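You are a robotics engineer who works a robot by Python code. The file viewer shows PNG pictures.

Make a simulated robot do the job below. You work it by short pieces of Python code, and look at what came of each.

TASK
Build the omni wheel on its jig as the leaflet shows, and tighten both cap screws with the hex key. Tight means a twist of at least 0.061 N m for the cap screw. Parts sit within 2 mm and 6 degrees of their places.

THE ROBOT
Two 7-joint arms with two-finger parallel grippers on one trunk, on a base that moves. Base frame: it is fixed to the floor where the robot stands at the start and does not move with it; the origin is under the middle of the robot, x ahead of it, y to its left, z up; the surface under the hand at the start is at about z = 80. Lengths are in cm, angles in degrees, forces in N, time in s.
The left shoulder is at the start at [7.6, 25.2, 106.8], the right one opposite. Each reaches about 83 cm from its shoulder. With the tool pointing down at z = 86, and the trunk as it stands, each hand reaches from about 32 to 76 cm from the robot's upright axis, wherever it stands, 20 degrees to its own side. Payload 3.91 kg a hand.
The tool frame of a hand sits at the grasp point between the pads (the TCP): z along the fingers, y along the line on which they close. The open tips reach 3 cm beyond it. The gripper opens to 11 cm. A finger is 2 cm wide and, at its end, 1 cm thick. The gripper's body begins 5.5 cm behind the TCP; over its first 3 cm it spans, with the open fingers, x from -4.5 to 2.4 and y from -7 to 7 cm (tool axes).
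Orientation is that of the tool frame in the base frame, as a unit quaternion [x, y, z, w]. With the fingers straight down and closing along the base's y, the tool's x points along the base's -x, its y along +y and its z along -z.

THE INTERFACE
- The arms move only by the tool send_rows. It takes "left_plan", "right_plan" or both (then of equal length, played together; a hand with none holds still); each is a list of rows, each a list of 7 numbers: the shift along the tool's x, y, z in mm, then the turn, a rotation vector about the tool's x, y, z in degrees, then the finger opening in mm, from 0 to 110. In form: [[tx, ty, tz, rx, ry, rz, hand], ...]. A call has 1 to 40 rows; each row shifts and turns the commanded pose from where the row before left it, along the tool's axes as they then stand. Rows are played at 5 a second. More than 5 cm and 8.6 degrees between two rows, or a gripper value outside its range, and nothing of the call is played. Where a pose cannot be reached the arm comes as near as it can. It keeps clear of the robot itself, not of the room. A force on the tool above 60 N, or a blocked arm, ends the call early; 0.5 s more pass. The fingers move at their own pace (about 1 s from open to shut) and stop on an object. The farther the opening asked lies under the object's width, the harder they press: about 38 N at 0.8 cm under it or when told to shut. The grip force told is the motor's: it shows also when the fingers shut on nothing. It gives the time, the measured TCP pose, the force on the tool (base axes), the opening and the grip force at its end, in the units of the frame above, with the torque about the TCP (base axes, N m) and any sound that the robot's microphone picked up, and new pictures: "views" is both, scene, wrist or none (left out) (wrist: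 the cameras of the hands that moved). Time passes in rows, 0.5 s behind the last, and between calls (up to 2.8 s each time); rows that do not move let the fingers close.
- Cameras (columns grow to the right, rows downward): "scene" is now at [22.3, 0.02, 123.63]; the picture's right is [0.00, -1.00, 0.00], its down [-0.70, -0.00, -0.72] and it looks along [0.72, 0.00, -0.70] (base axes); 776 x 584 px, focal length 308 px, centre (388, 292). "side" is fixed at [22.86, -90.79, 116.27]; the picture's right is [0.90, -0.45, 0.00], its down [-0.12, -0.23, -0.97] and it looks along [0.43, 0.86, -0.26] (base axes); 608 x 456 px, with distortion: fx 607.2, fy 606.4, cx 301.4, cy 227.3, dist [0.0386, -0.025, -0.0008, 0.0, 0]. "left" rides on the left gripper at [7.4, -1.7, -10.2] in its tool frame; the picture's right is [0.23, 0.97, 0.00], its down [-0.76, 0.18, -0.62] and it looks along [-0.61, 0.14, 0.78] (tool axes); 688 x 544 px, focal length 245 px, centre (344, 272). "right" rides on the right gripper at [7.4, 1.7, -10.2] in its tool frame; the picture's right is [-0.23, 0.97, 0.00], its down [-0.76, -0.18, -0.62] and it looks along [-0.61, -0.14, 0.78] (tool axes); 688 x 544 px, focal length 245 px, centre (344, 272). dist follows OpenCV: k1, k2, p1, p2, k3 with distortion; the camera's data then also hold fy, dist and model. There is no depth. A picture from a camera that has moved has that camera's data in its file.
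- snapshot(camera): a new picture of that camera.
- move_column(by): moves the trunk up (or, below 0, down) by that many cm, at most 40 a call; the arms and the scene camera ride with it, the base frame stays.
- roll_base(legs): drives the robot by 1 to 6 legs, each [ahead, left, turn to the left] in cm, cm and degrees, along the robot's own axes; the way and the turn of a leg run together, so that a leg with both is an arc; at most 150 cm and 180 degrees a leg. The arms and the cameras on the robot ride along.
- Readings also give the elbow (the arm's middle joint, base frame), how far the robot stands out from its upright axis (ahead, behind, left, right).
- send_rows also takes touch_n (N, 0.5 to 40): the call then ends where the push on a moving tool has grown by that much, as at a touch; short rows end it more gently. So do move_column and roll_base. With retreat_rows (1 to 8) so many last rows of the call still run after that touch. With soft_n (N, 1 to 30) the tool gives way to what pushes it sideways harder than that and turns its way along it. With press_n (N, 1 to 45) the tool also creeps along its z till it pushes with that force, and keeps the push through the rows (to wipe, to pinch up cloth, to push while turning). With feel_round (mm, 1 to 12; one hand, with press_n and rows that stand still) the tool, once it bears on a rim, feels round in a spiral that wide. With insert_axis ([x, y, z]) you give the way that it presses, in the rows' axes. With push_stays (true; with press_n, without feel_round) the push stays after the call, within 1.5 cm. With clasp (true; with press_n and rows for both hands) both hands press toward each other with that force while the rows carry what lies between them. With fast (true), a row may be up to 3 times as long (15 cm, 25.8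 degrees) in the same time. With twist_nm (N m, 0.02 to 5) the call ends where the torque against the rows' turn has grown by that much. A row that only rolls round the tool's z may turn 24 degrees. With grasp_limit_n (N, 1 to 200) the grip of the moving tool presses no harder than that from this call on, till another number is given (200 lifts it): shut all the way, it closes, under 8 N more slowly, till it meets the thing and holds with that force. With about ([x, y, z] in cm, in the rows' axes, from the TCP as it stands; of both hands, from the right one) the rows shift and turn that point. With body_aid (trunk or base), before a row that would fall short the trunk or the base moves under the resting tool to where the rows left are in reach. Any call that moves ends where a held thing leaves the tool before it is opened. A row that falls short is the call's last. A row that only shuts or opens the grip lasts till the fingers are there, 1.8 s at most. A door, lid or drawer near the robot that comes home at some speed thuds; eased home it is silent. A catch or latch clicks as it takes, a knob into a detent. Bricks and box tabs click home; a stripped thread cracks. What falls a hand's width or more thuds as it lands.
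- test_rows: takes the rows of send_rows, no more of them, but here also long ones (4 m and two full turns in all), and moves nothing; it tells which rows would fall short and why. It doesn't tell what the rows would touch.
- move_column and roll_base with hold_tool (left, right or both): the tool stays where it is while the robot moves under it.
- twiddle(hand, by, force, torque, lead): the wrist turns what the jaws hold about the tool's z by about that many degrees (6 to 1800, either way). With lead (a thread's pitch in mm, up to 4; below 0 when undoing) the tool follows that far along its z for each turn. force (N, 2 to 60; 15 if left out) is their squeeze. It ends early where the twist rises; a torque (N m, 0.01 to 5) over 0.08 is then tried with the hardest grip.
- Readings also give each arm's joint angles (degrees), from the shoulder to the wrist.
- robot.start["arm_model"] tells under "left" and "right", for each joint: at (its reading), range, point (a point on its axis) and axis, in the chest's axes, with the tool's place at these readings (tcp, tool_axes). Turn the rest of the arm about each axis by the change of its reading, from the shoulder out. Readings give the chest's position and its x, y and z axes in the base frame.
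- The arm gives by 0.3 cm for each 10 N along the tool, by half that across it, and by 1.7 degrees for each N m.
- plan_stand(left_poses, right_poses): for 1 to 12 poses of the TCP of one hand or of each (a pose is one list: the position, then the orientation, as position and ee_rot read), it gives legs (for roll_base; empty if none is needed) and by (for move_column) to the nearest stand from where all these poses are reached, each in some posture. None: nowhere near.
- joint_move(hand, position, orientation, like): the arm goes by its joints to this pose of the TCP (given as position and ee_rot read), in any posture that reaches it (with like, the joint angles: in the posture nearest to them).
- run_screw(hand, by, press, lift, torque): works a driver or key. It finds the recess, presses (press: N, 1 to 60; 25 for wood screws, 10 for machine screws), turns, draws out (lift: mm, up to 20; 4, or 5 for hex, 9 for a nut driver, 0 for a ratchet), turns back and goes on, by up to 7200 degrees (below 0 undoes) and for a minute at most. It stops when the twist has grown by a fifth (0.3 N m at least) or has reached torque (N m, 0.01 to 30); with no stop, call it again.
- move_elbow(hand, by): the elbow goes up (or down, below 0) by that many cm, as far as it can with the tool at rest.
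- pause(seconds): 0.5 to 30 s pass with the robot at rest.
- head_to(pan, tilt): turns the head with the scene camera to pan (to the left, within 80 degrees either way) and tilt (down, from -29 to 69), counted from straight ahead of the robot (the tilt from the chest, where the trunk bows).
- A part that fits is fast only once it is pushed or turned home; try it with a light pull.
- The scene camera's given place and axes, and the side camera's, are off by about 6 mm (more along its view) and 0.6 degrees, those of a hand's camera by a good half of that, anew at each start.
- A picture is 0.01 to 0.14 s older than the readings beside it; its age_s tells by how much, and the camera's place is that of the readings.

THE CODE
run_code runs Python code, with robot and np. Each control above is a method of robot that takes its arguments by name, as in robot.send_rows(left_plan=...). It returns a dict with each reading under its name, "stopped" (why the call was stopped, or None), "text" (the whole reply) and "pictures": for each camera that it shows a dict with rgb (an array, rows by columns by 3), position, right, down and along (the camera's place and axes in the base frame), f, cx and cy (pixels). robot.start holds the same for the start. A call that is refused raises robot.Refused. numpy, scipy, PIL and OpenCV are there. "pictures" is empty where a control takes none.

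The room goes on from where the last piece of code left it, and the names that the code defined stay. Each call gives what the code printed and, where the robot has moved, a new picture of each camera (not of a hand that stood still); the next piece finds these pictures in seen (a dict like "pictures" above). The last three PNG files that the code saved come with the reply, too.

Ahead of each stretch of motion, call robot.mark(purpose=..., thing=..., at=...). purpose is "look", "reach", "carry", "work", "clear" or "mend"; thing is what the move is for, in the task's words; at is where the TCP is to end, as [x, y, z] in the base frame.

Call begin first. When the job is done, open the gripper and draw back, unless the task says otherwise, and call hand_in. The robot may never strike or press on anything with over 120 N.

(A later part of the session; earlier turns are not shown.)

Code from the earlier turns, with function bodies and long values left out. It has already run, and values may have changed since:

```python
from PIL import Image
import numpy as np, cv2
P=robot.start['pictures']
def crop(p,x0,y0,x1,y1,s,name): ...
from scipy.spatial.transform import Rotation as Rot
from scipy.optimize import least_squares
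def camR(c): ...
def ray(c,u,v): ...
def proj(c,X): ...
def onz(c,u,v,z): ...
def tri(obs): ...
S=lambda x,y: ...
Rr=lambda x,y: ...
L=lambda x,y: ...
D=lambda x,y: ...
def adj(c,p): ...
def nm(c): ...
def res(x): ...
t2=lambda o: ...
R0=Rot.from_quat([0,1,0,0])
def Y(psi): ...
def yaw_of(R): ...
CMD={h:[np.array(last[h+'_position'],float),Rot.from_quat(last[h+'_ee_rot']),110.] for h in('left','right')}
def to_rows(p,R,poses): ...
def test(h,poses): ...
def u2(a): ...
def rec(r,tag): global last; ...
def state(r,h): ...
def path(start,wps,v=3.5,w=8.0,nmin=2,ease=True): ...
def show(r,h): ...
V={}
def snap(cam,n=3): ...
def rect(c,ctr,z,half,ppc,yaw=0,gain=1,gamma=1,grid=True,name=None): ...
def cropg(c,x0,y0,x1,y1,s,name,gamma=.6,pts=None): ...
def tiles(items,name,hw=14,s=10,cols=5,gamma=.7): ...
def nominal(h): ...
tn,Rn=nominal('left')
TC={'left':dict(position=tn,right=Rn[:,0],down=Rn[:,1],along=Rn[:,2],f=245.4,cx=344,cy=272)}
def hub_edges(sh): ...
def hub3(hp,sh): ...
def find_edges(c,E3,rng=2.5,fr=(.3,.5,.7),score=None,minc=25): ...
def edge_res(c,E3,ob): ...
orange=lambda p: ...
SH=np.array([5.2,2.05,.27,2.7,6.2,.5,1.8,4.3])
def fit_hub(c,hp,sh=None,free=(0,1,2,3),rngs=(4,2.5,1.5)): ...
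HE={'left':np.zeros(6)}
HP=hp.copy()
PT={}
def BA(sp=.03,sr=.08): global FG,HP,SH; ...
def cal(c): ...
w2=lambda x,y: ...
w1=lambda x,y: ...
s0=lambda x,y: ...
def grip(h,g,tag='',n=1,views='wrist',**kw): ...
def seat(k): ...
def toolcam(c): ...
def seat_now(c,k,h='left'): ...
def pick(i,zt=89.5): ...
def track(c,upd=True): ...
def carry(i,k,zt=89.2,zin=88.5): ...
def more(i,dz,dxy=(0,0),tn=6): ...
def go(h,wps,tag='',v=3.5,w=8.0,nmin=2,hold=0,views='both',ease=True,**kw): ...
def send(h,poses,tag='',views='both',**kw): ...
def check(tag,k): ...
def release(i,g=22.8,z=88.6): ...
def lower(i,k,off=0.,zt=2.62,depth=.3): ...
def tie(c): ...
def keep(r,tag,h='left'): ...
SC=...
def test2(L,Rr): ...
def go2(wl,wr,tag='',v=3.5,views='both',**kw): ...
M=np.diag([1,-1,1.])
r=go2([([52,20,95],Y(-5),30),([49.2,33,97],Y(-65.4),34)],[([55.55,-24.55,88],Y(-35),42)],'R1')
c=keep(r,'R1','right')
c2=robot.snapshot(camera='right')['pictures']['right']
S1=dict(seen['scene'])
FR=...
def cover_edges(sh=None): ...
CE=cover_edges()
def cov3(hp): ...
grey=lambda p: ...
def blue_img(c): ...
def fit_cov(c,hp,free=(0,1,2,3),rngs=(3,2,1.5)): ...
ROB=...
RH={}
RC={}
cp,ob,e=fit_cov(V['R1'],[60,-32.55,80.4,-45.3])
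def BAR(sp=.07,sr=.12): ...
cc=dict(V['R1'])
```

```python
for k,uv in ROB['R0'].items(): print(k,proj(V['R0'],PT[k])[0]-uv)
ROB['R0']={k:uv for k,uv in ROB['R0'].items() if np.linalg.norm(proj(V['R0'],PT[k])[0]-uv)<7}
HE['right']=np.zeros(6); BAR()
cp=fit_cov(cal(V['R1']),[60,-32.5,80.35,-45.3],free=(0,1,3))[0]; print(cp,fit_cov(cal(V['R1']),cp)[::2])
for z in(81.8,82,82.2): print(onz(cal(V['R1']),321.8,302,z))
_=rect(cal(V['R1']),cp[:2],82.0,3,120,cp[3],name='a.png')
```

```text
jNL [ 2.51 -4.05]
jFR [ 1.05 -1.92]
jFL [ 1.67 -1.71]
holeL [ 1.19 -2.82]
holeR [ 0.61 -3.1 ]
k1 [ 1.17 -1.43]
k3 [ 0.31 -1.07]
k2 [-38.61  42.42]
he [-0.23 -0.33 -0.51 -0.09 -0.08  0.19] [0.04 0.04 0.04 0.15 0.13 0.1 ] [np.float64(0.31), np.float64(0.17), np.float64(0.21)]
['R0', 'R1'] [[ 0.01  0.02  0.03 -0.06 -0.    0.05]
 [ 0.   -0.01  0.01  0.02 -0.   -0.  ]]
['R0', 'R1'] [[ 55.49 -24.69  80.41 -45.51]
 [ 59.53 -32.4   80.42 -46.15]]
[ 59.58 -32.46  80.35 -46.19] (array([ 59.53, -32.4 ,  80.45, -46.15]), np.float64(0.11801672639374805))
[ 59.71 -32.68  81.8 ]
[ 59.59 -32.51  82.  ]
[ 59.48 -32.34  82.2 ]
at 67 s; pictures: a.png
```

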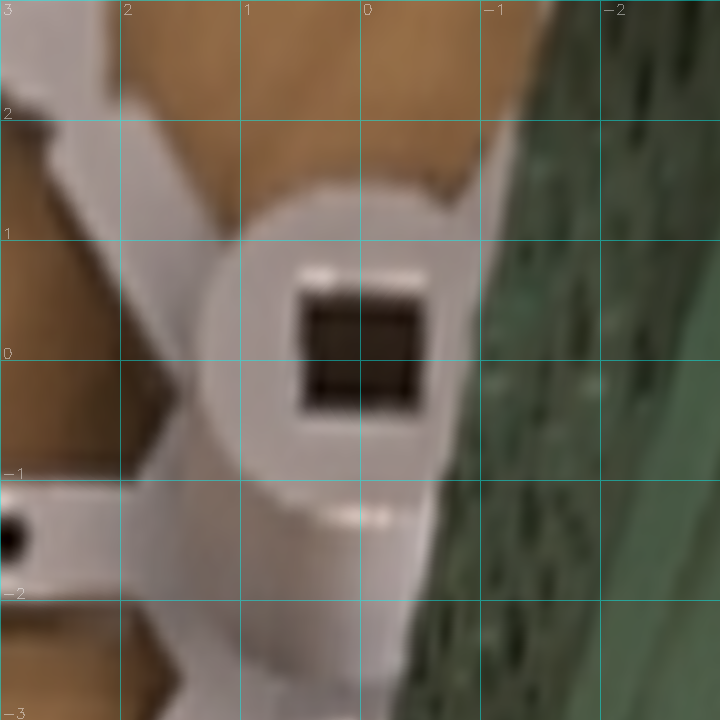

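```python
robot.mark(purpose='reach',thing='grey cover of the omni wheel',at=[59.48,-32.37,83.85])
r=go('right',[([59.48,-32.37,86.0],Y(-35),40)],'R2',v=2.5,views='wrist'); c=keep(r,'R2','right')
cp,ob,e=fit_cov(cal(c),[59.53,-32.4,80.42,-46.15]); print(cp,len(ob),e); RC['R2']=(ob,cp)
d=cp[:2]-state(r,'right')[0][:2]; print(d)
if len(ob)>60 and e<.25 and np.linalg.norm(d)<.5:
    r=go('right',[([*(CMD['right'][0][:2]+d),83.85],Y(-35),40)],'R3',v=1.2,views='wrist'); c=keep(r,'R3','right')
    cp,ob,e=fit_cov(cal(c),cp); print(cp,len(ob),e); RC['R3']=(ob,cp)
    if len(ob)>50 and e<.3:
        r=grip('right',0,'R4',grasp_limit_n=25); c=keep(r,'R4','right')
        print(fit_cov(toolcam(c),[0,0,-3.45,-11.15])[::2])
_=cropg(c,200,130,480,330,5,'a.png',gamma=.9)
```

```text
t=68.4 right p=[ 59.46 -32.64  86.15] yaw=-35.02 dp=[-0.02 -0.27  0.15] drot=[ 0.11 -0.03 -0.02] F=[0.4, -0.3, 0.2] T=[0.01, 0.02, -0.01] w=4.06 gf=0.1 stop=None
   joints=[124.8, 46.7, -97.9, 81.5, -87.0, 84.6, -110.6] chest=[5.77, -0.02, 108.04]
[ 59.5  -32.52  80.52 -46.11] 123 0.14490391502356448
[0.04 0.12]
t=69.1 right p=[ 59.52 -32.49  83.99] yaw=-35.02 dp=[-0.   -0.24  0.14] drot=[ 0.    0.   -0.02] F=[-1.0, 0.0, -0.5] T=[-0.02, -0.01, 0.01] w=4.06 gf=0.1 stop=None
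   joints=[122.7, 46.2, -98.4, 80.9, -88.2, 82.4, -110.6] chest=[5.77, -0.02, 108.04]
[ 59.46 -32.53  80.54 -46.12] 99 0.1533648342084507
t=70.2 right p=[ 59.53 -32.49  83.99] yaw=-35.02 dp=[ 0.01 -0.24  0.14] drot=[ 0.07 -0.14 -0.02] F=[0.3, -0.4, -0.6] T=[0.01, 0.06, -0.03] w=2.7 gf=22.3 stop=None
   joints=[122.6, 46.2, -98.3, 80.9, -88.2, 82.4, -110.6] chest=[5.77, -0.02, 108.04]
(array([ -0.05,   0.02,  -3.44, -11.19]), np.float64(0.11165662685376798))
at 70 s; pictures: scene, right, side, a.png
```

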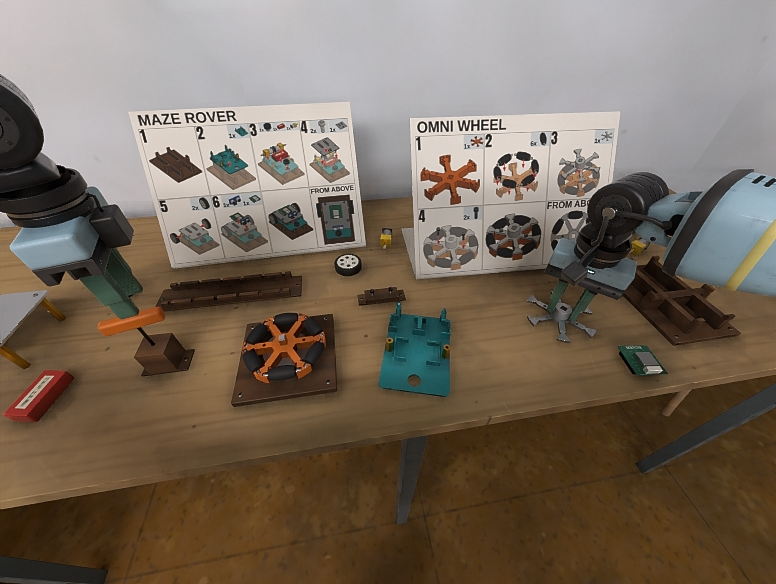

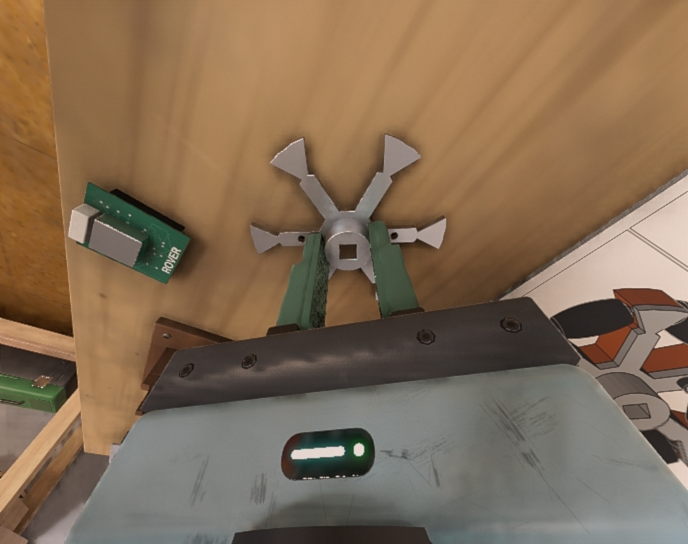

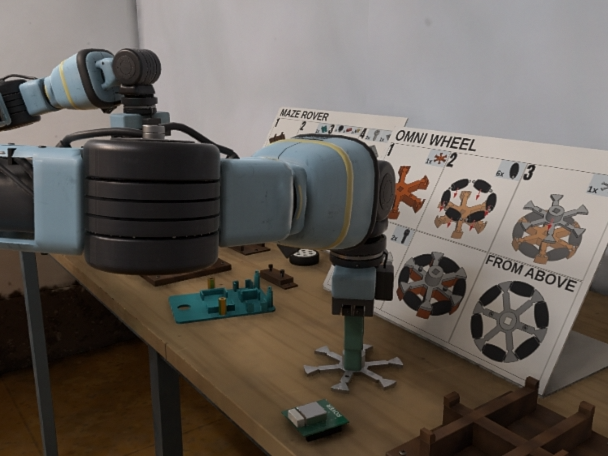

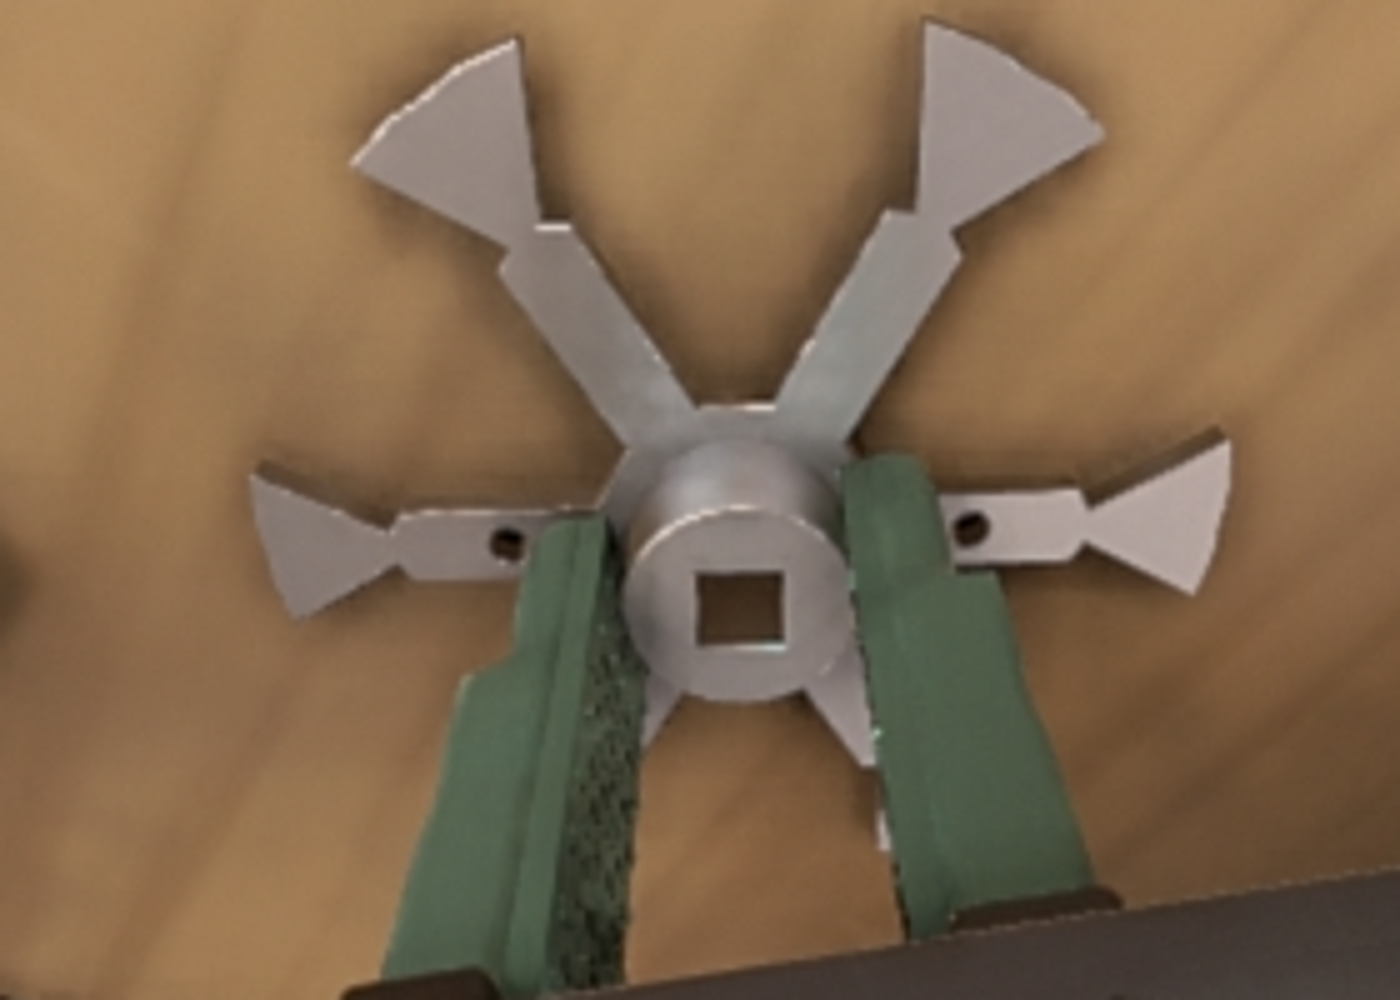

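```python
Q=lambda p,psi:[*map(float,p),*map(float,Y(psi).as_quat())]
rp=[Q([50.4,15.75,87.8],21.5),Q([50.4,15.75,91],21.5),Q([49.9,19.7,87.5],10),Q([49.9,19.7,91],10),Q([64.4,-1,85],10),Q([63.7,2.6,85],10)]
lp=[Q([49.2,34.9,91],-65),Q([49.2,34.9,99],-65),Q([50.9,12.8,96],-65),Q([50.9,12.8,96],10),Q([50.9,12.8,96],-140)]
q=robot.plan_stand(left_poses=lp,right_poses=rp); print(q['text'])
```

```text
legs: [[7.5, 7.5, 0.0]]
by: -10.0
at 70 s; pictures: scene, side
```

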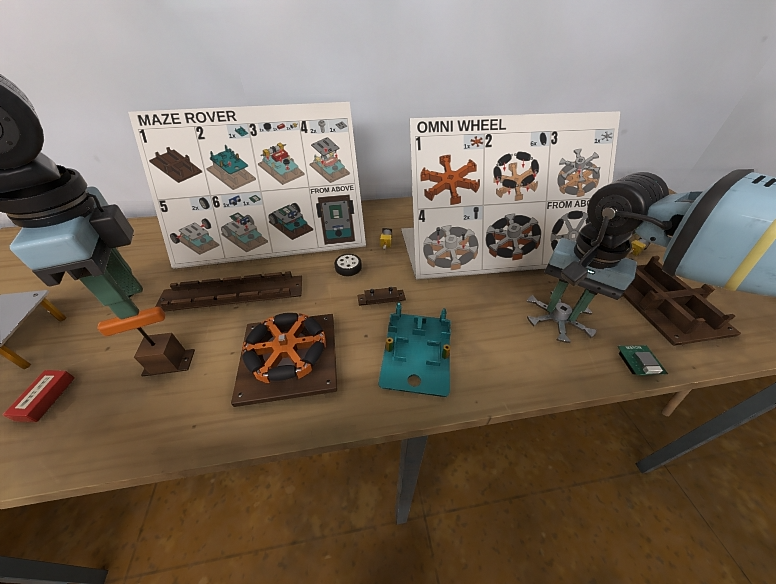

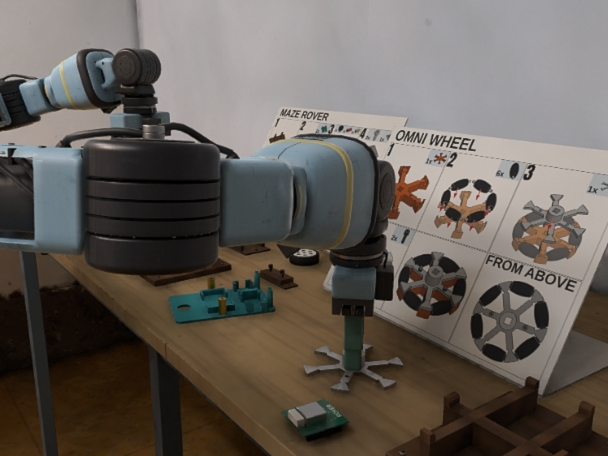

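```python
for sh_ in(8,10,12):
    o=np.array([0,sh_,0])
    print(sh_); 
    test('right',[([59.5,-32.4,91],-35),([57,-18,91.5],-10)]+[(np.array(p)-o,y) for p,y in[([50.4,15.75,91],21.5),([50.4,15.75,87.8],21.5),([50.4,15.75,91],21.5),([63.7,2.6,89],10),([63.7,2.6,85],10),([49.9,19.2,90],10),([49.9,19.2,87.5],10),([49.9,19.2,87.5],-80),([64.4,-1,85],10)]])
    test('left',[(np.array(p)-o,y) for p,y in[([49.2,34.9,91],-65),([49.2,34.9,99],-65),([50.9,12.8,96],-65),([50.9,12.8,96],10),([50.9,12.8,96],-140)]])
```

```text
8
every row is in reach
every row is in reach
10
every row is in reach
every row is in reach
12
every row is in reach
every row is in reach
at 70 s; pictures: scene, side
```

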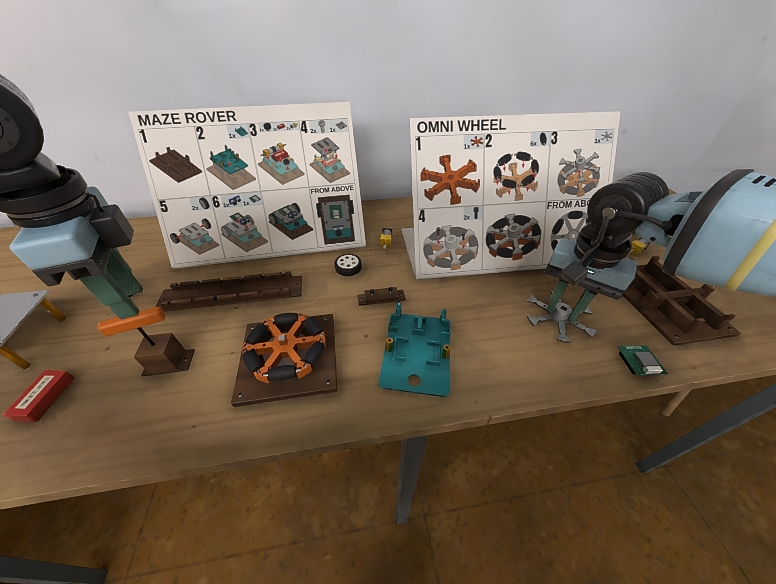

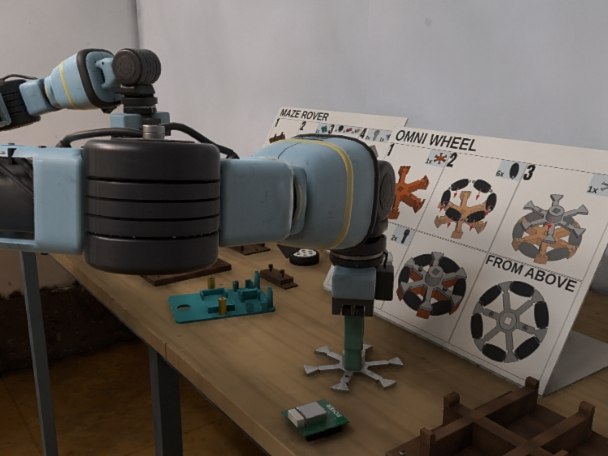

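```python
robot.mark(purpose='carry',thing='grey cover of the omni wheel',at=[50.4,15.75,87.8])
r=go('right',[([59.5,-32.2,86.5],Y(-35),0),([57.5,-24,91],Y(-22),0),([52.5,-5,91.5],Y(8),0)],'R5',views='wrist'); keep(r,'R5','right')
b0=np.array(r['robot x, y, heading']); st0={h:state(r,h) for h in CMD}
r=rec(robot.roll_base(legs=[[0,9,0]]),'roll'); print(r['text'])
b1=np.array(r['robot x, y, heading']); Rz=Rot.from_euler('z',b1[2]-b0[2],degrees=True)
for h in CMD:
    CMD[h][0]=Rz.apply(CMD[h][0]-[*b0[:2],0])+[*b1[:2],0]; CMD[h][1]=Rz*CMD[h][1]; show(r,h)
rr_=dict(r); rr_['pictures']={h:robot.snapshot(camera=h)['pictures'][h] for h in CMD}
keep(rr_,'R6','right'); keep(rr_,'Lpark2')
print(fit_cov(toolcam(V['R6']),[0,0,-3.45,-11.15])[::2])
```

```text
t=72.6 right p=[52.47 -5.03 91.59] yaw=7.80 dp=[-0.03 -0.03  0.09] drot=[-0.22 -0.13 -0.2 ] F=[1.3, 0.7, -1.0] T=[-0.01, -0.03, -0.01] w=2.7 gf=22.2 stop=None
   joints=[129.3, 18.7, -93.9, 90.3, -83.1, 88.6, -116.6] chest=[5.88, -0.01, 108.18]
t: 74.4
left_position: [49.27, 41.88, 97.01]
left_ee_rot: [0.541, 0.841, 0.001, -0.001]
left_force: [0.2, 1.1, -0.6]
left_ft_torque: [-0.04, -0.02, -0.02]
left_grip_width: 3.47
left_gripper_force: 0.1
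left_joint angles: [122.6, 59.7, -75.4, 106.1, 94.6, -104.8, -18.4]
left_elbow: [26.96, 61.48, 108.02]
right_position: [52.44, 4.07, 91.62]
right_ee_rot: [-0.068, 0.998, -0.002, 0.001]
right_force: [0.0, 0.0, -0.5]
right_ft_torque: [0.0, -0.01, 0.0]
right_grip_width: 2.7
right_gripper_force: 22.7
right_joint angles: [129.2, 18.7, -93.9, 90.4, -83.1, 88.6, -116.5]
right_elbow: [39.71, -24.07, 111.1]
trunk travel left (down, up): [-33.3, 18.1]
robot x, y, heading: [0.18, 9.1, 0.1]
stands out: [57.2, 31.0, 59.8, 39.4]
chest position: [5.87, 9.01, 108.15]
chest axes: [[0.8501, 0.0, -0.5267], [-0.0001, 1.0, -0.0003], [0.5267, 0.0003, 0.8501]]
head pan, tilt: [0.1, 44.3]
t=74.4 left p=[49.27 41.88 97.01] yaw=-65.50 dp=[-0.49 -0.24  0.01] drot=[ 0.16  0.03 -0.  ] F=[0.2, 1.1, -0.6] T=[-0.04, -0.02, -0.02] w=3.47 gf=0.1 stop=None
   joints=[122.6, 59.7, -75.4, 106.1, 94.6, -104.8, -18.4] chest=[5.87, 9.01, 108.15]
t=74.4 right p=[52.44  4.07 91.62] yaw=7.80 dp=[-0.55 -0.05  0.12] drot=[-0.22 -0.13 -0.1 ] F=[0.0, 0.0, -0.5] T=[0.0, -0.01, 0.0] w=2.7 gf=22.7 stop=None
   joints=[129.2, 18.7, -93.9, 90.4, -83.1, 88.6, -116.5] chest=[5.87, 9.01, 108.15]
(array([ -0.06,   0.02,  -3.41, -11.22]), np.float64(0.16674620385497896))
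at 74 s; pictures: scene, right, left, side
```

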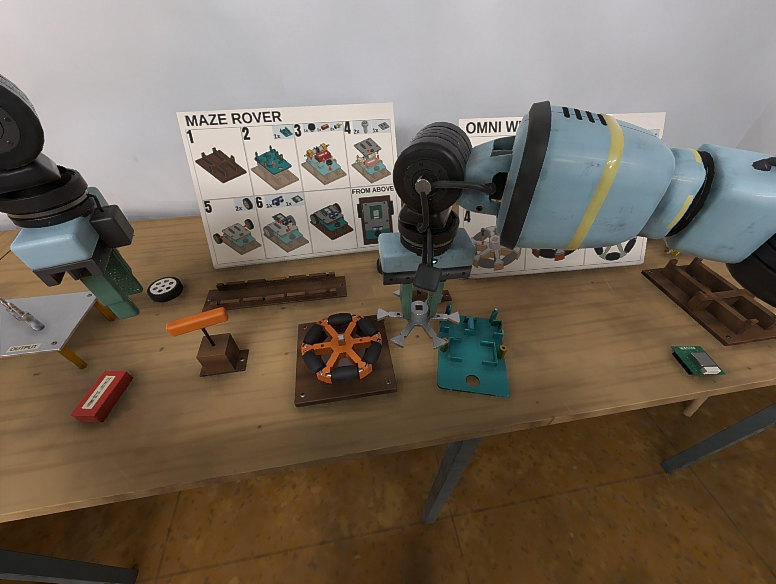

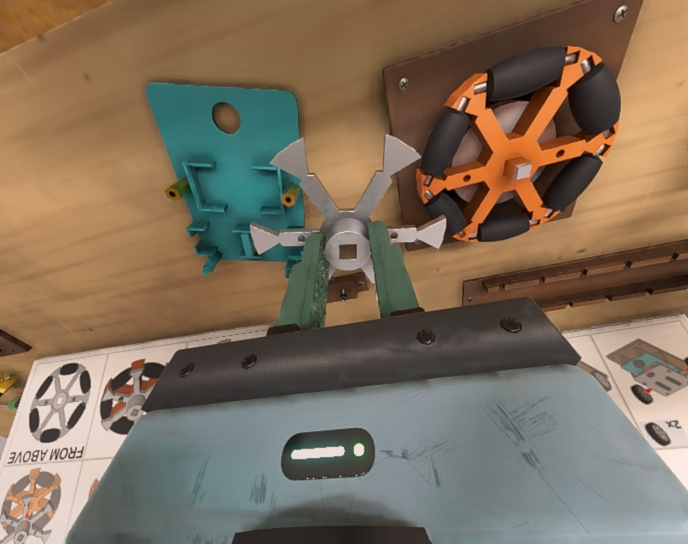

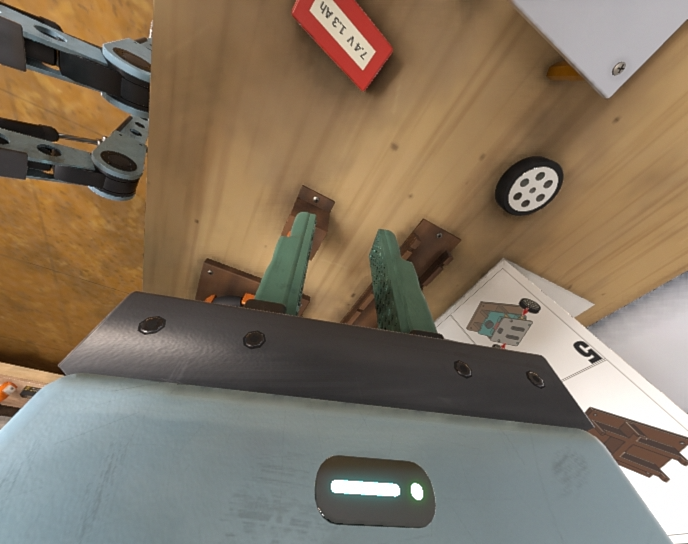

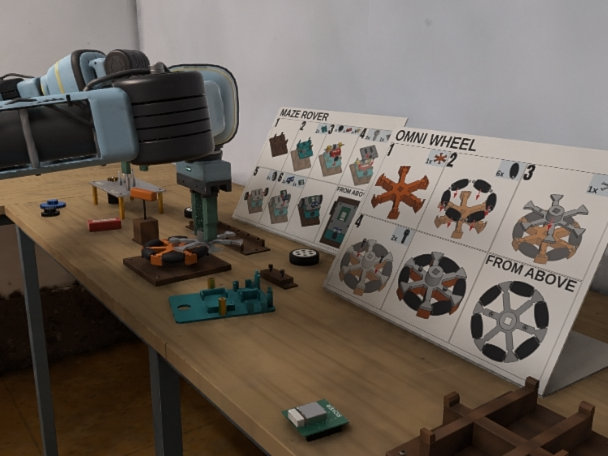

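```python
CMD['left'][0]=np.array([49.25,41.98,97.0]); CMD['left'][1]=Y(-65.4); CMD['right'][0]=np.array([52.47,4.06,91.53]); CMD['right'][1]=Y(8)
for t in('R5','R6'):
    hp,ob,e=fit_hub(cal(V[t]),HP); print(t,hp,len(ob),e); RH[t]=(ob,hp)
FR['A']['R4']=(321.4,232.8); FR['C']['R4']=(368.2,223.6)
BAR()
hp=track(V['R6'],False); ci=fit_cov(toolcam(V['R6']),[0,0,-3.45,-11.15])[0]; ci4=fit_cov(toolcam(V['R4']),[0,0,-3.45,-11.15])[0]; print(ci,ci4)
psi=hp[3]-ci[3]; tg=hp[:2]-ci[0]*u2(psi)-ci[1]*u2(psi+90)
assert np.linalg.norm(tg-[50.4,15.75])<.6
r=go('right',[([*(tg*.85+CMD['right'][0][:2]*.15),90.9],Y(psi-1),0),([*tg,90.0],Y(psi),0)],'R7',v=2.5,views='wrist'); c=keep(r,'R7','right')
_=cropg(c,210,100,490,320,5,'a.png',gamma=.8)
```

```text
R5 [50.35 15.62 83.99 10.35] 164 0.15635366025066133
R6 [50.3  15.76 84.02 10.35] 258 0.15085360421508012
he [-0.23 -0.33 -0.47 -0.05 -0.08  0.15] [0.03 0.03 0.03 0.09 0.1  0.09] [np.float64(0.31), np.float64(0.2), np.float64(0.34)]
['R0', 'R1', 'R2', 'R3', 'R5', 'R6'] [[ 0.02  0.03  0.03 -0.07  0.01  0.08]
 [ 0.   -0.01  0.01  0.01 -0.   -0.  ]
 [-0.   -0.01  0.02  0.02 -0.03 -0.02]
 [ 0.   -0.02  0.02  0.02 -0.02 -0.02]
 [ 0.   -0.    0.    0.    0.01  0.01]
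 [ 0.   -0.02  0.02  0.    0.02  0.01]]
['R0', 'R1', 'R2', 'R3', 'R5', 'R6'] [[ 55.51 -24.68  80.4  -45.49]
 [ 59.53 -32.41  80.4  -46.11]
 [ 59.49 -32.54  80.46 -46.07]
 [ 59.46 -32.54  80.47 -46.08]
 [ 50.34  15.61  83.95  10.36]
 [ 50.3   15.75  83.96  10.38]]
track (np.int64(240), array([50.3 , 15.74, 83.99, 10.37]))
[ -0.05   0.01  -3.44 -11.18] [ -0.04   0.    -3.47 -11.16]
t=76.0 right p=[50.4  15.8  89.91] yaw=21.20 dp=[ 0.05  0.05 -0.09] drot=[-0.07 -0.25 -0.35] F=[0.2, -0.2, -1.0] T=[0.03, -0.01, -0.01] w=2.7 gf=22.1 stop=None
   joints=[126.8, 0.5, -93.1, 78.1, -84.7, 88.1, -123.9] chest=[5.86, 9.01, 108.15]
at 76 s; pictures: scene, right, side, a.png
```

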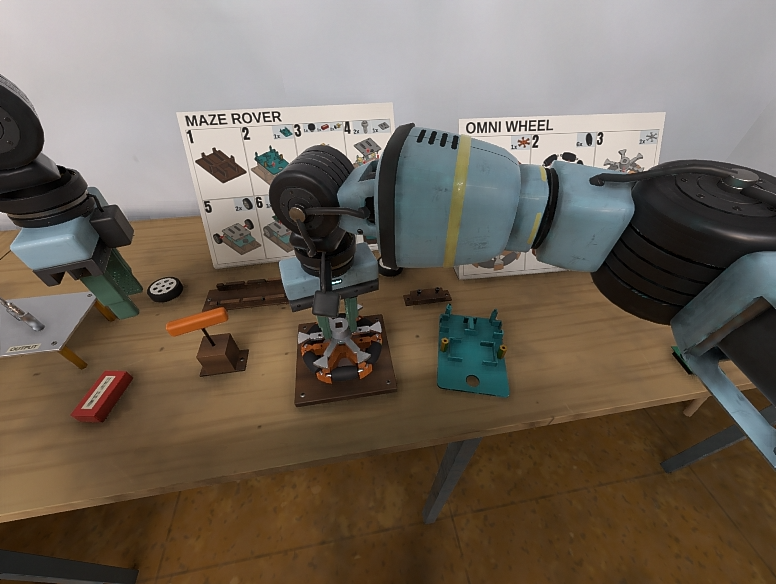

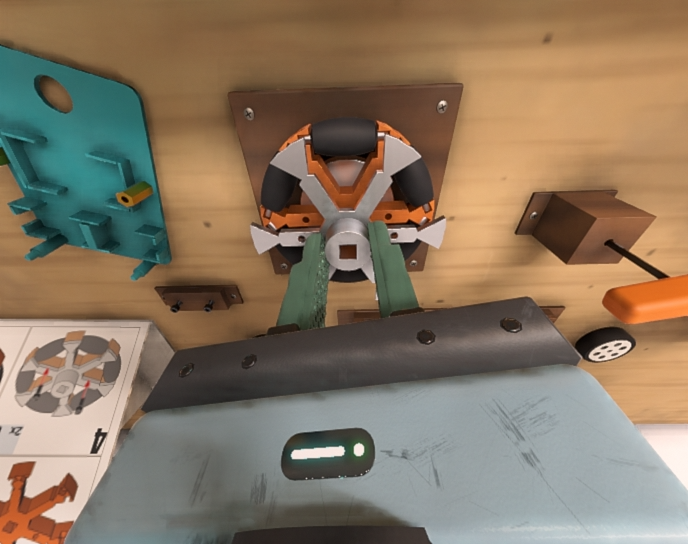

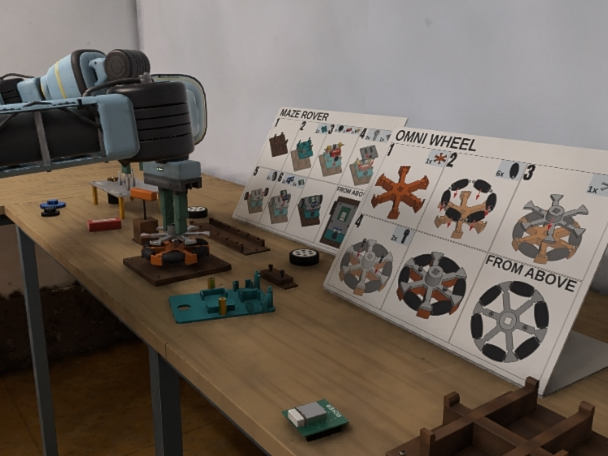

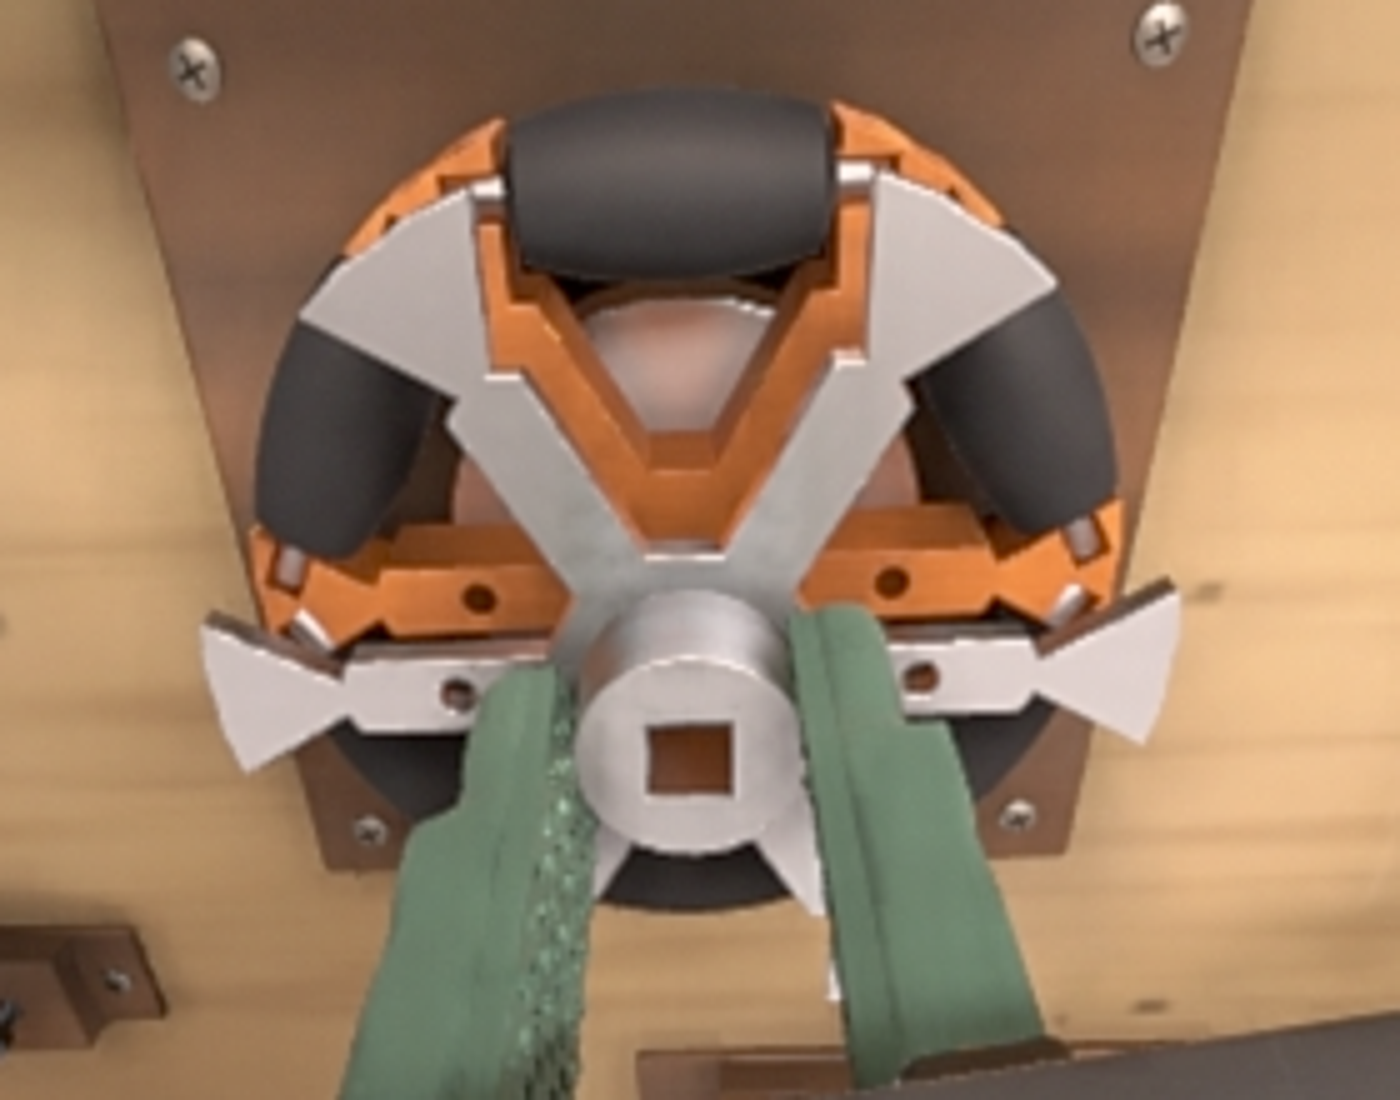

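```python
def blob(c,u,v,rad=6):
    im=c['rgb'].astype(float)@[.5,.4,.1]
    for _ in range(3):
        yy,xx=np.mgrid[int(v)-rad-1:int(v)+rad+2,int(u)-rad-1:int(u)+rad+2]; a=im[yy,xx]; m=np.hypot(xx+.5-u,yy+.5-v)<=rad
        hi,lo=np.percentile(a[m],85),np.percentile(a[m],8); w=np.clip((hi*.8+lo*.2-a)/(.5*(hi-lo)),0,1)*m
        u,v=((xx+.5)*w).sum()/w.sum(),((yy+.5)*w).sum()/w.sum()
    return u,v
c=cal(V['R7'])
hp,ob,e=fit_hub(c,[50.35,15.77,83.95,10.35],rngs=(2,1.5,1.2)); print(hp,len(ob),e)
hp2,ob,e=fit_hub(c,[50.35,15.77,83.93,10.35],free=(0,1,3),rngs=(2,1.5,1.2)); print(hp2,len(ob),e)
p,R=state(V['R7']['r'],'right')
cw=p+R.apply(R0.apply([-.05,.01,-3.45])); print('cover',cw,yaw_of(R)-11.17)
for z,pts in((83.93,[(305.8,219.8),(388.2,216.4)]),(cw[2],[(301.5,238.6),(394.3,235.6)])):
    a,b=[onz(c,*blob(c,*q,rad=5),z) for q in pts]; print((a+b)/2,np.linalg.norm(a-b),np.degrees(np.arctan2(*(b-a)[1::-1]))-90)
for k,uv in(('jNL',(442.4,107.2)),('jFL',(413.6,263.6)),('jFR',(284,266.6))): print(k,onz(c,*uv,PT[k][2])-PT[k])
```

```text
[50.3  15.75 83.9  10.41] 105 0.1314227487299604
[50.29 15.75 83.93 10.39] 107 0.15130633933918247
cover [50.36 15.79 86.46] 10.034392383158009
[50.29 15.76 83.93] 5.9625741860150825 10.538232470442352
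[50.37 15.81 86.46] 5.909980613775624 10.507394692335268
jNL [-0.1   0.02  0.  ]
jFL [-0.14  0.01  0.  ]
jFR [-0.15  0.03  0.  ]
at 76 s; pictures: none, as the robot has not moved
```

```python
p,R,g=CMD['right']; tg=p[:2]+[-.07,-.04]; Rt=Y(yaw_of(R)+.2)
r=go('right',[([*tg,89.55],Rt,0),([*tg,87.75],Rt,0)],'R8',v=.3,touch_n=8,views='wrist'); c=keep(r,'R8','right')
_=cropg(c,210,100,490,320,5,'a.png',gamma=.8)
print(fit_cov(toolcam(c),[0,0,-3.45,-11.15])[::2], r['text'][-300:])
```

```text
t=77.9 right p=[50.33 15.72 87.99] yaw=21.79 dp=[0.05 0.01 0.24] drot=[ 0.27 -0.18  0.03] F=[0.9, 1.9, 2.5] T=[0.04, 0.04, -0.04] w=2.7 gf=22.3 stop=None
   joints=[124.9, 0.8, -94.3, 78.8, -86.3, 86.3, -124.0] chest=[5.85, 9.03, 108.15]
(array([ -0.04,   0.01,  -3.46, -11.14]), np.float64(0.26836643333881716)) tool's z of: [300.0, -40.0]
trunk travel left (down, up): [-33.3, 18.1]
robot x, y, heading: [0.18, 9.13, 0.1]
stands out: [55.3, 31.0, 59.8, 30.9]
chest position: [5.85, 9.03, 108.15]
chest axes: [[0.8502, 0.0, -0.5265], [-0.0001, 1.0, -0.0002], [0.5265, 0.0002, 0.8502]]
head pan, tilt: [0.1, 44.3]
at 78 s; pictures: scene, right, side, a.png
```

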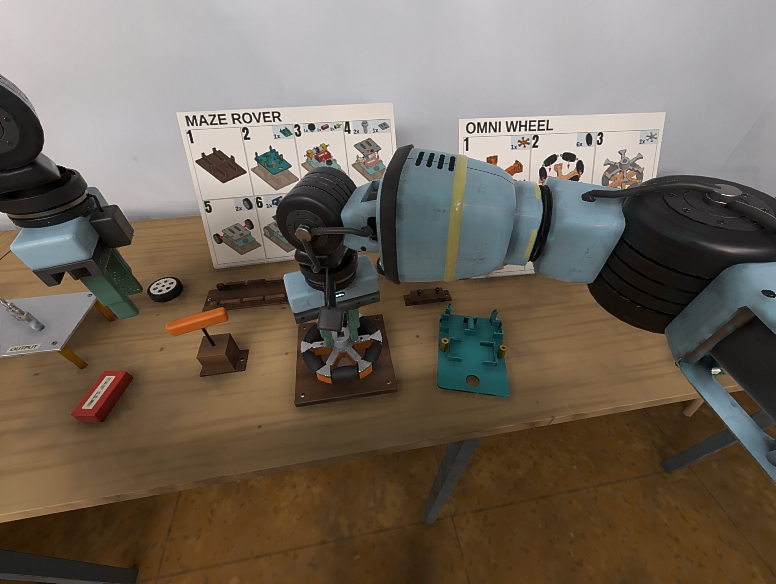

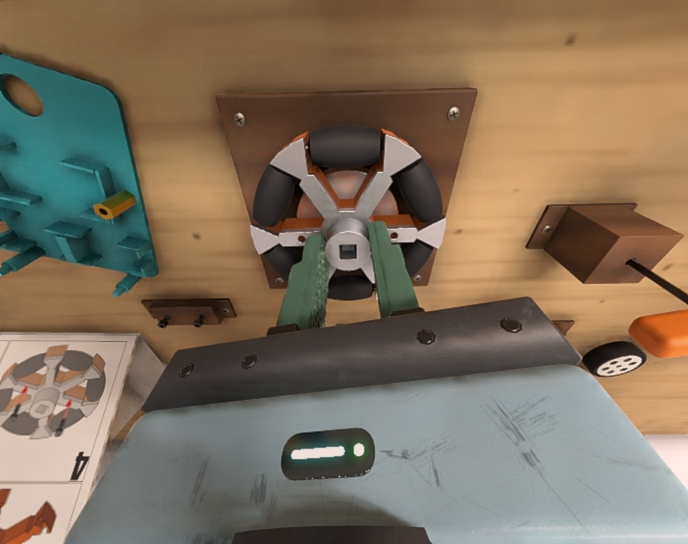

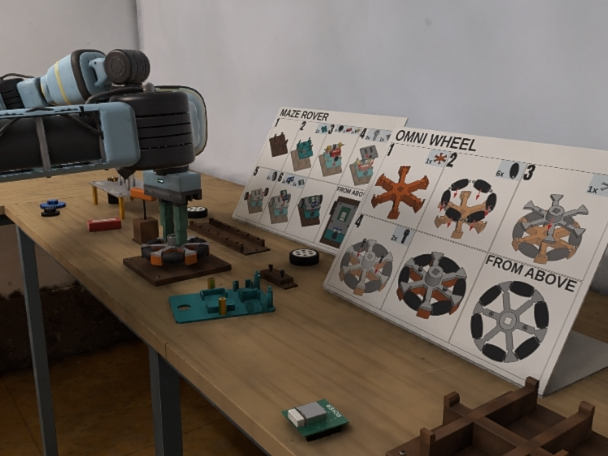

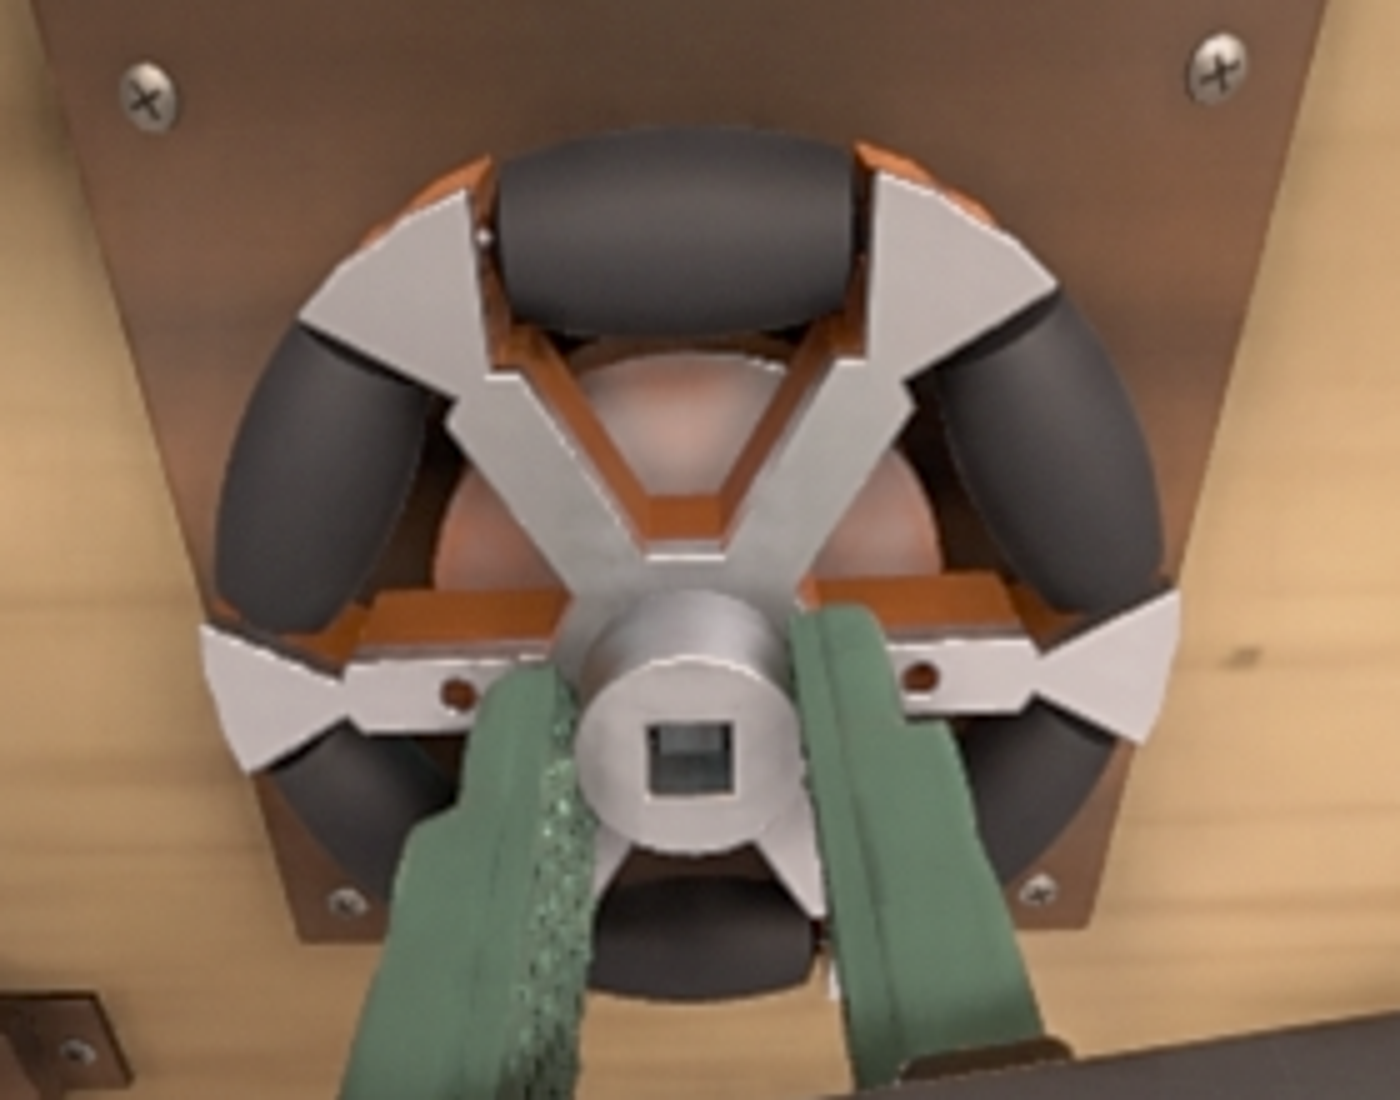

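```python
def shift_from(c,obs):
    def f(x):
        d=dict(c); d['position']=c['position']+x
        return np.concatenate([proj(d,PT[k])[0]-uv for k,uv in obs.items()])
    s_=least_squares(f,np.zeros(3)); return s_.x,np.abs(s_.fun).max()
o7={'jNL':(442.4,107.2),'jFL':(413.6,263.6),'jFR':(284,266.6)}
x7,e=shift_from(cal(V['R7']),o7); d=cal(V['R7']); d['position']=d['position']+x7
PT['jNR']=onz(d,248.8,114.4,81.35); o7['jNR']=(248.8,114.4)
o8={'jNL':(454,114.2),'jFL':(417.9,278.6),'jFR':(279,281),'jNR':(239.2,120)}
x8,e8=shift_from(cal(V['R8']),o8); print(x7,e,x8,e8,PT['jNR'])
print('hub',np.array([50.29,15.755,83.92])+x7)
p,R=state(V['R8']['r'],'right'); print('cover top',p+R.apply(R0.apply([-.05,.01,-3.45]))+x8)
Image.fromarray(np.vstack([cropg(seen['side'],120,225,240,280,10,None,gamma=.6),cropg(seen['scene'],285,320,405,400,10,None,gamma=.7)])).save('a.png')
```

```text
[ 0.1  -0.03  0.06] 0.1033303096667737 [ 0.08 -0.02 -0.1 ] 0.321732754736729 [45.26  8.52 81.35]
hub [50.39 15.72 83.98]
cover top [50.37 15.7  84.44]
at 78 s; pictures: a.png
```

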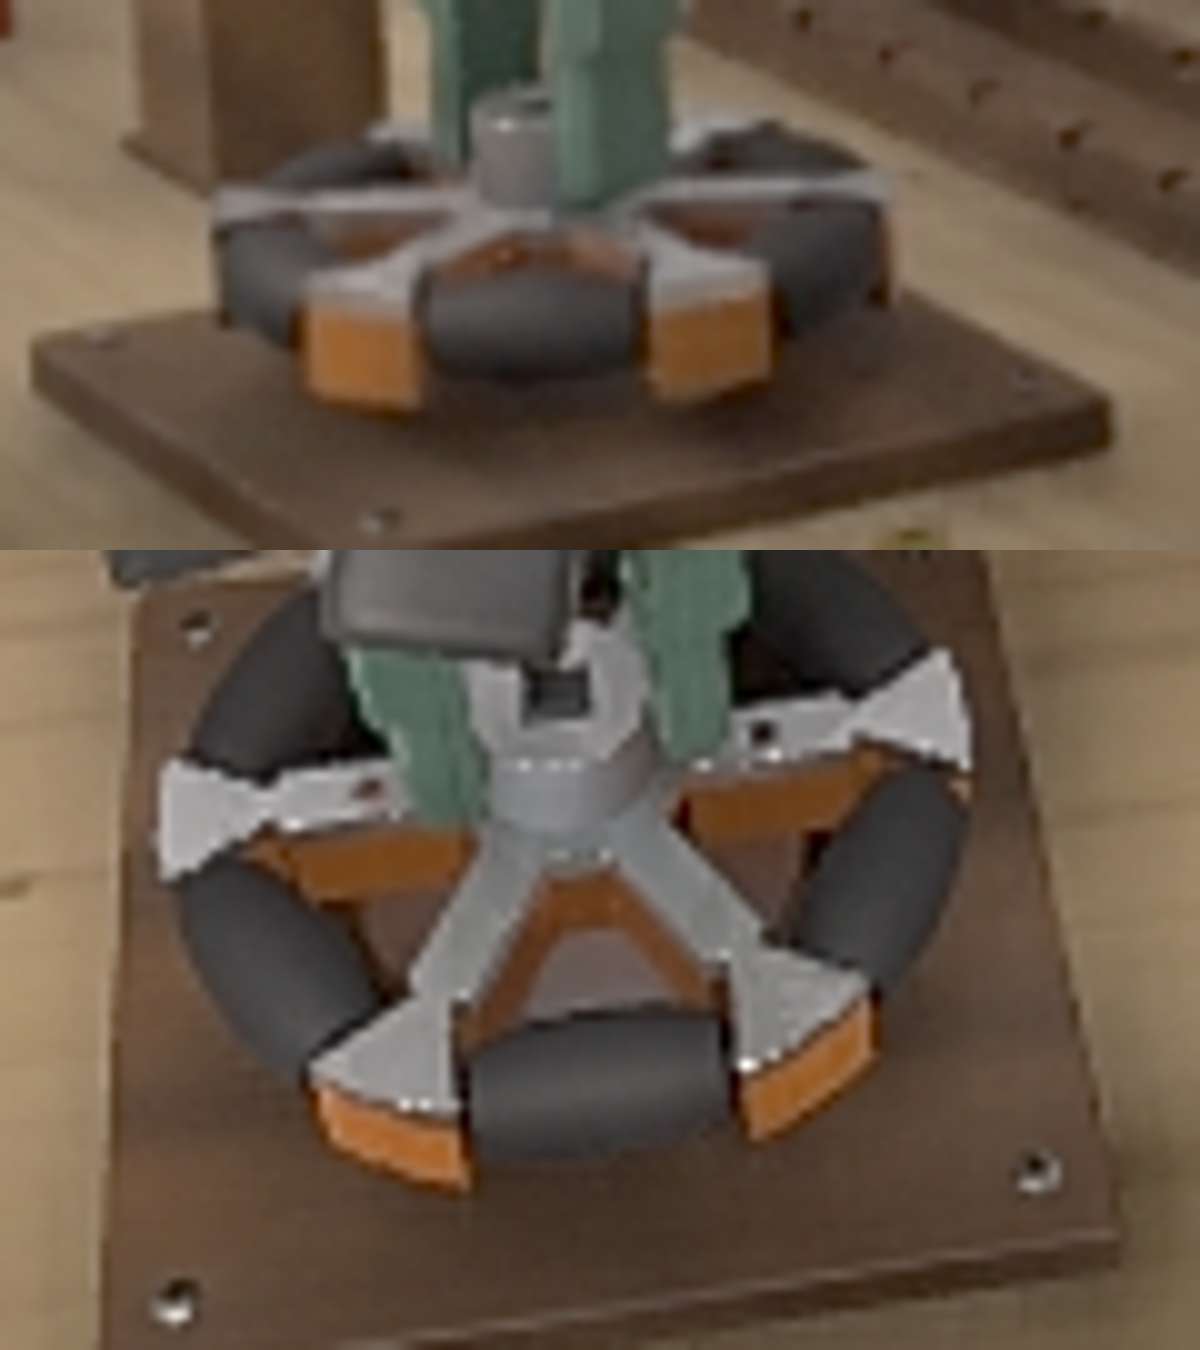

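```python
p,R,g=CMD['right']
robot.mark(purpose='clear',thing='grey cover of the omni wheel',at=[float(p[0]),float(p[1]),90.3])
a=(p,R,34.)
r=send('right',[a]+path(a,[([p[0],p[1],90.3],R,34)],v=1.3),'R9',views='wrist'); c=keep(r,'R9','right')
print(fit_cov(cal(c),[50.3,15.73,84.45,10.5])[::2])
_=cropg(c,210,100,490,320,4,'b.png',gamma=.8)
robot.mark(purpose='reach',thing='first cap screw',at=[63.65,2.64,84.85])
r=go('right',[([55,11.2,90.4],Y(-8),24),([63.65,2.64,87.6],Y(-60),18),([63.65,2.64,86.3],Y(-60),18)],'S1h',v=3,views='wrist'); c=keep(r,'S1h','right')
_=cropg(c,260,160,440,300,7,'a.png',gamma=.6,pts=proj(cal(c),np.array([SC[0][0],SC[1][0]])))
```

```text
t=79.5 right p=[50.25 15.67 90.29] yaw=21.68 dp=[-0.03 -0.04 -0.01] drot=[-0.18 -0.27 -0.08] F=[-0.2, -0.3, 0.0] T=[0.01, 0.0, 0.05] w=3.4 gf=0.1 stop=None
   joints=[126.9, 0.7, -92.7, 78.5, -84.7, 88.6, -124.1] chest=[5.85, 9.01, 108.15]
(array([50.24, 15.71, 84.45, 10.71]), np.float64(0.2781785936464437))
t=82.3 right p=[63.71  2.52 86.38] yaw=-60.00 dp=[ 0.06 -0.12  0.08] drot=[-0.1   0.06 -0.  ] F=[-0.4, 0.4, 0.5] T=[-0.05, -0.01, 0.01] w=1.76 gf=0.2 stop=None
   joints=[122.9, 8.5, -95.6, 56.4, -86.1, 86.1, -72.3] chest=[5.88, 9.01, 108.15]
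at 82 s; pictures: scene, right, side, b.png, a.png
```

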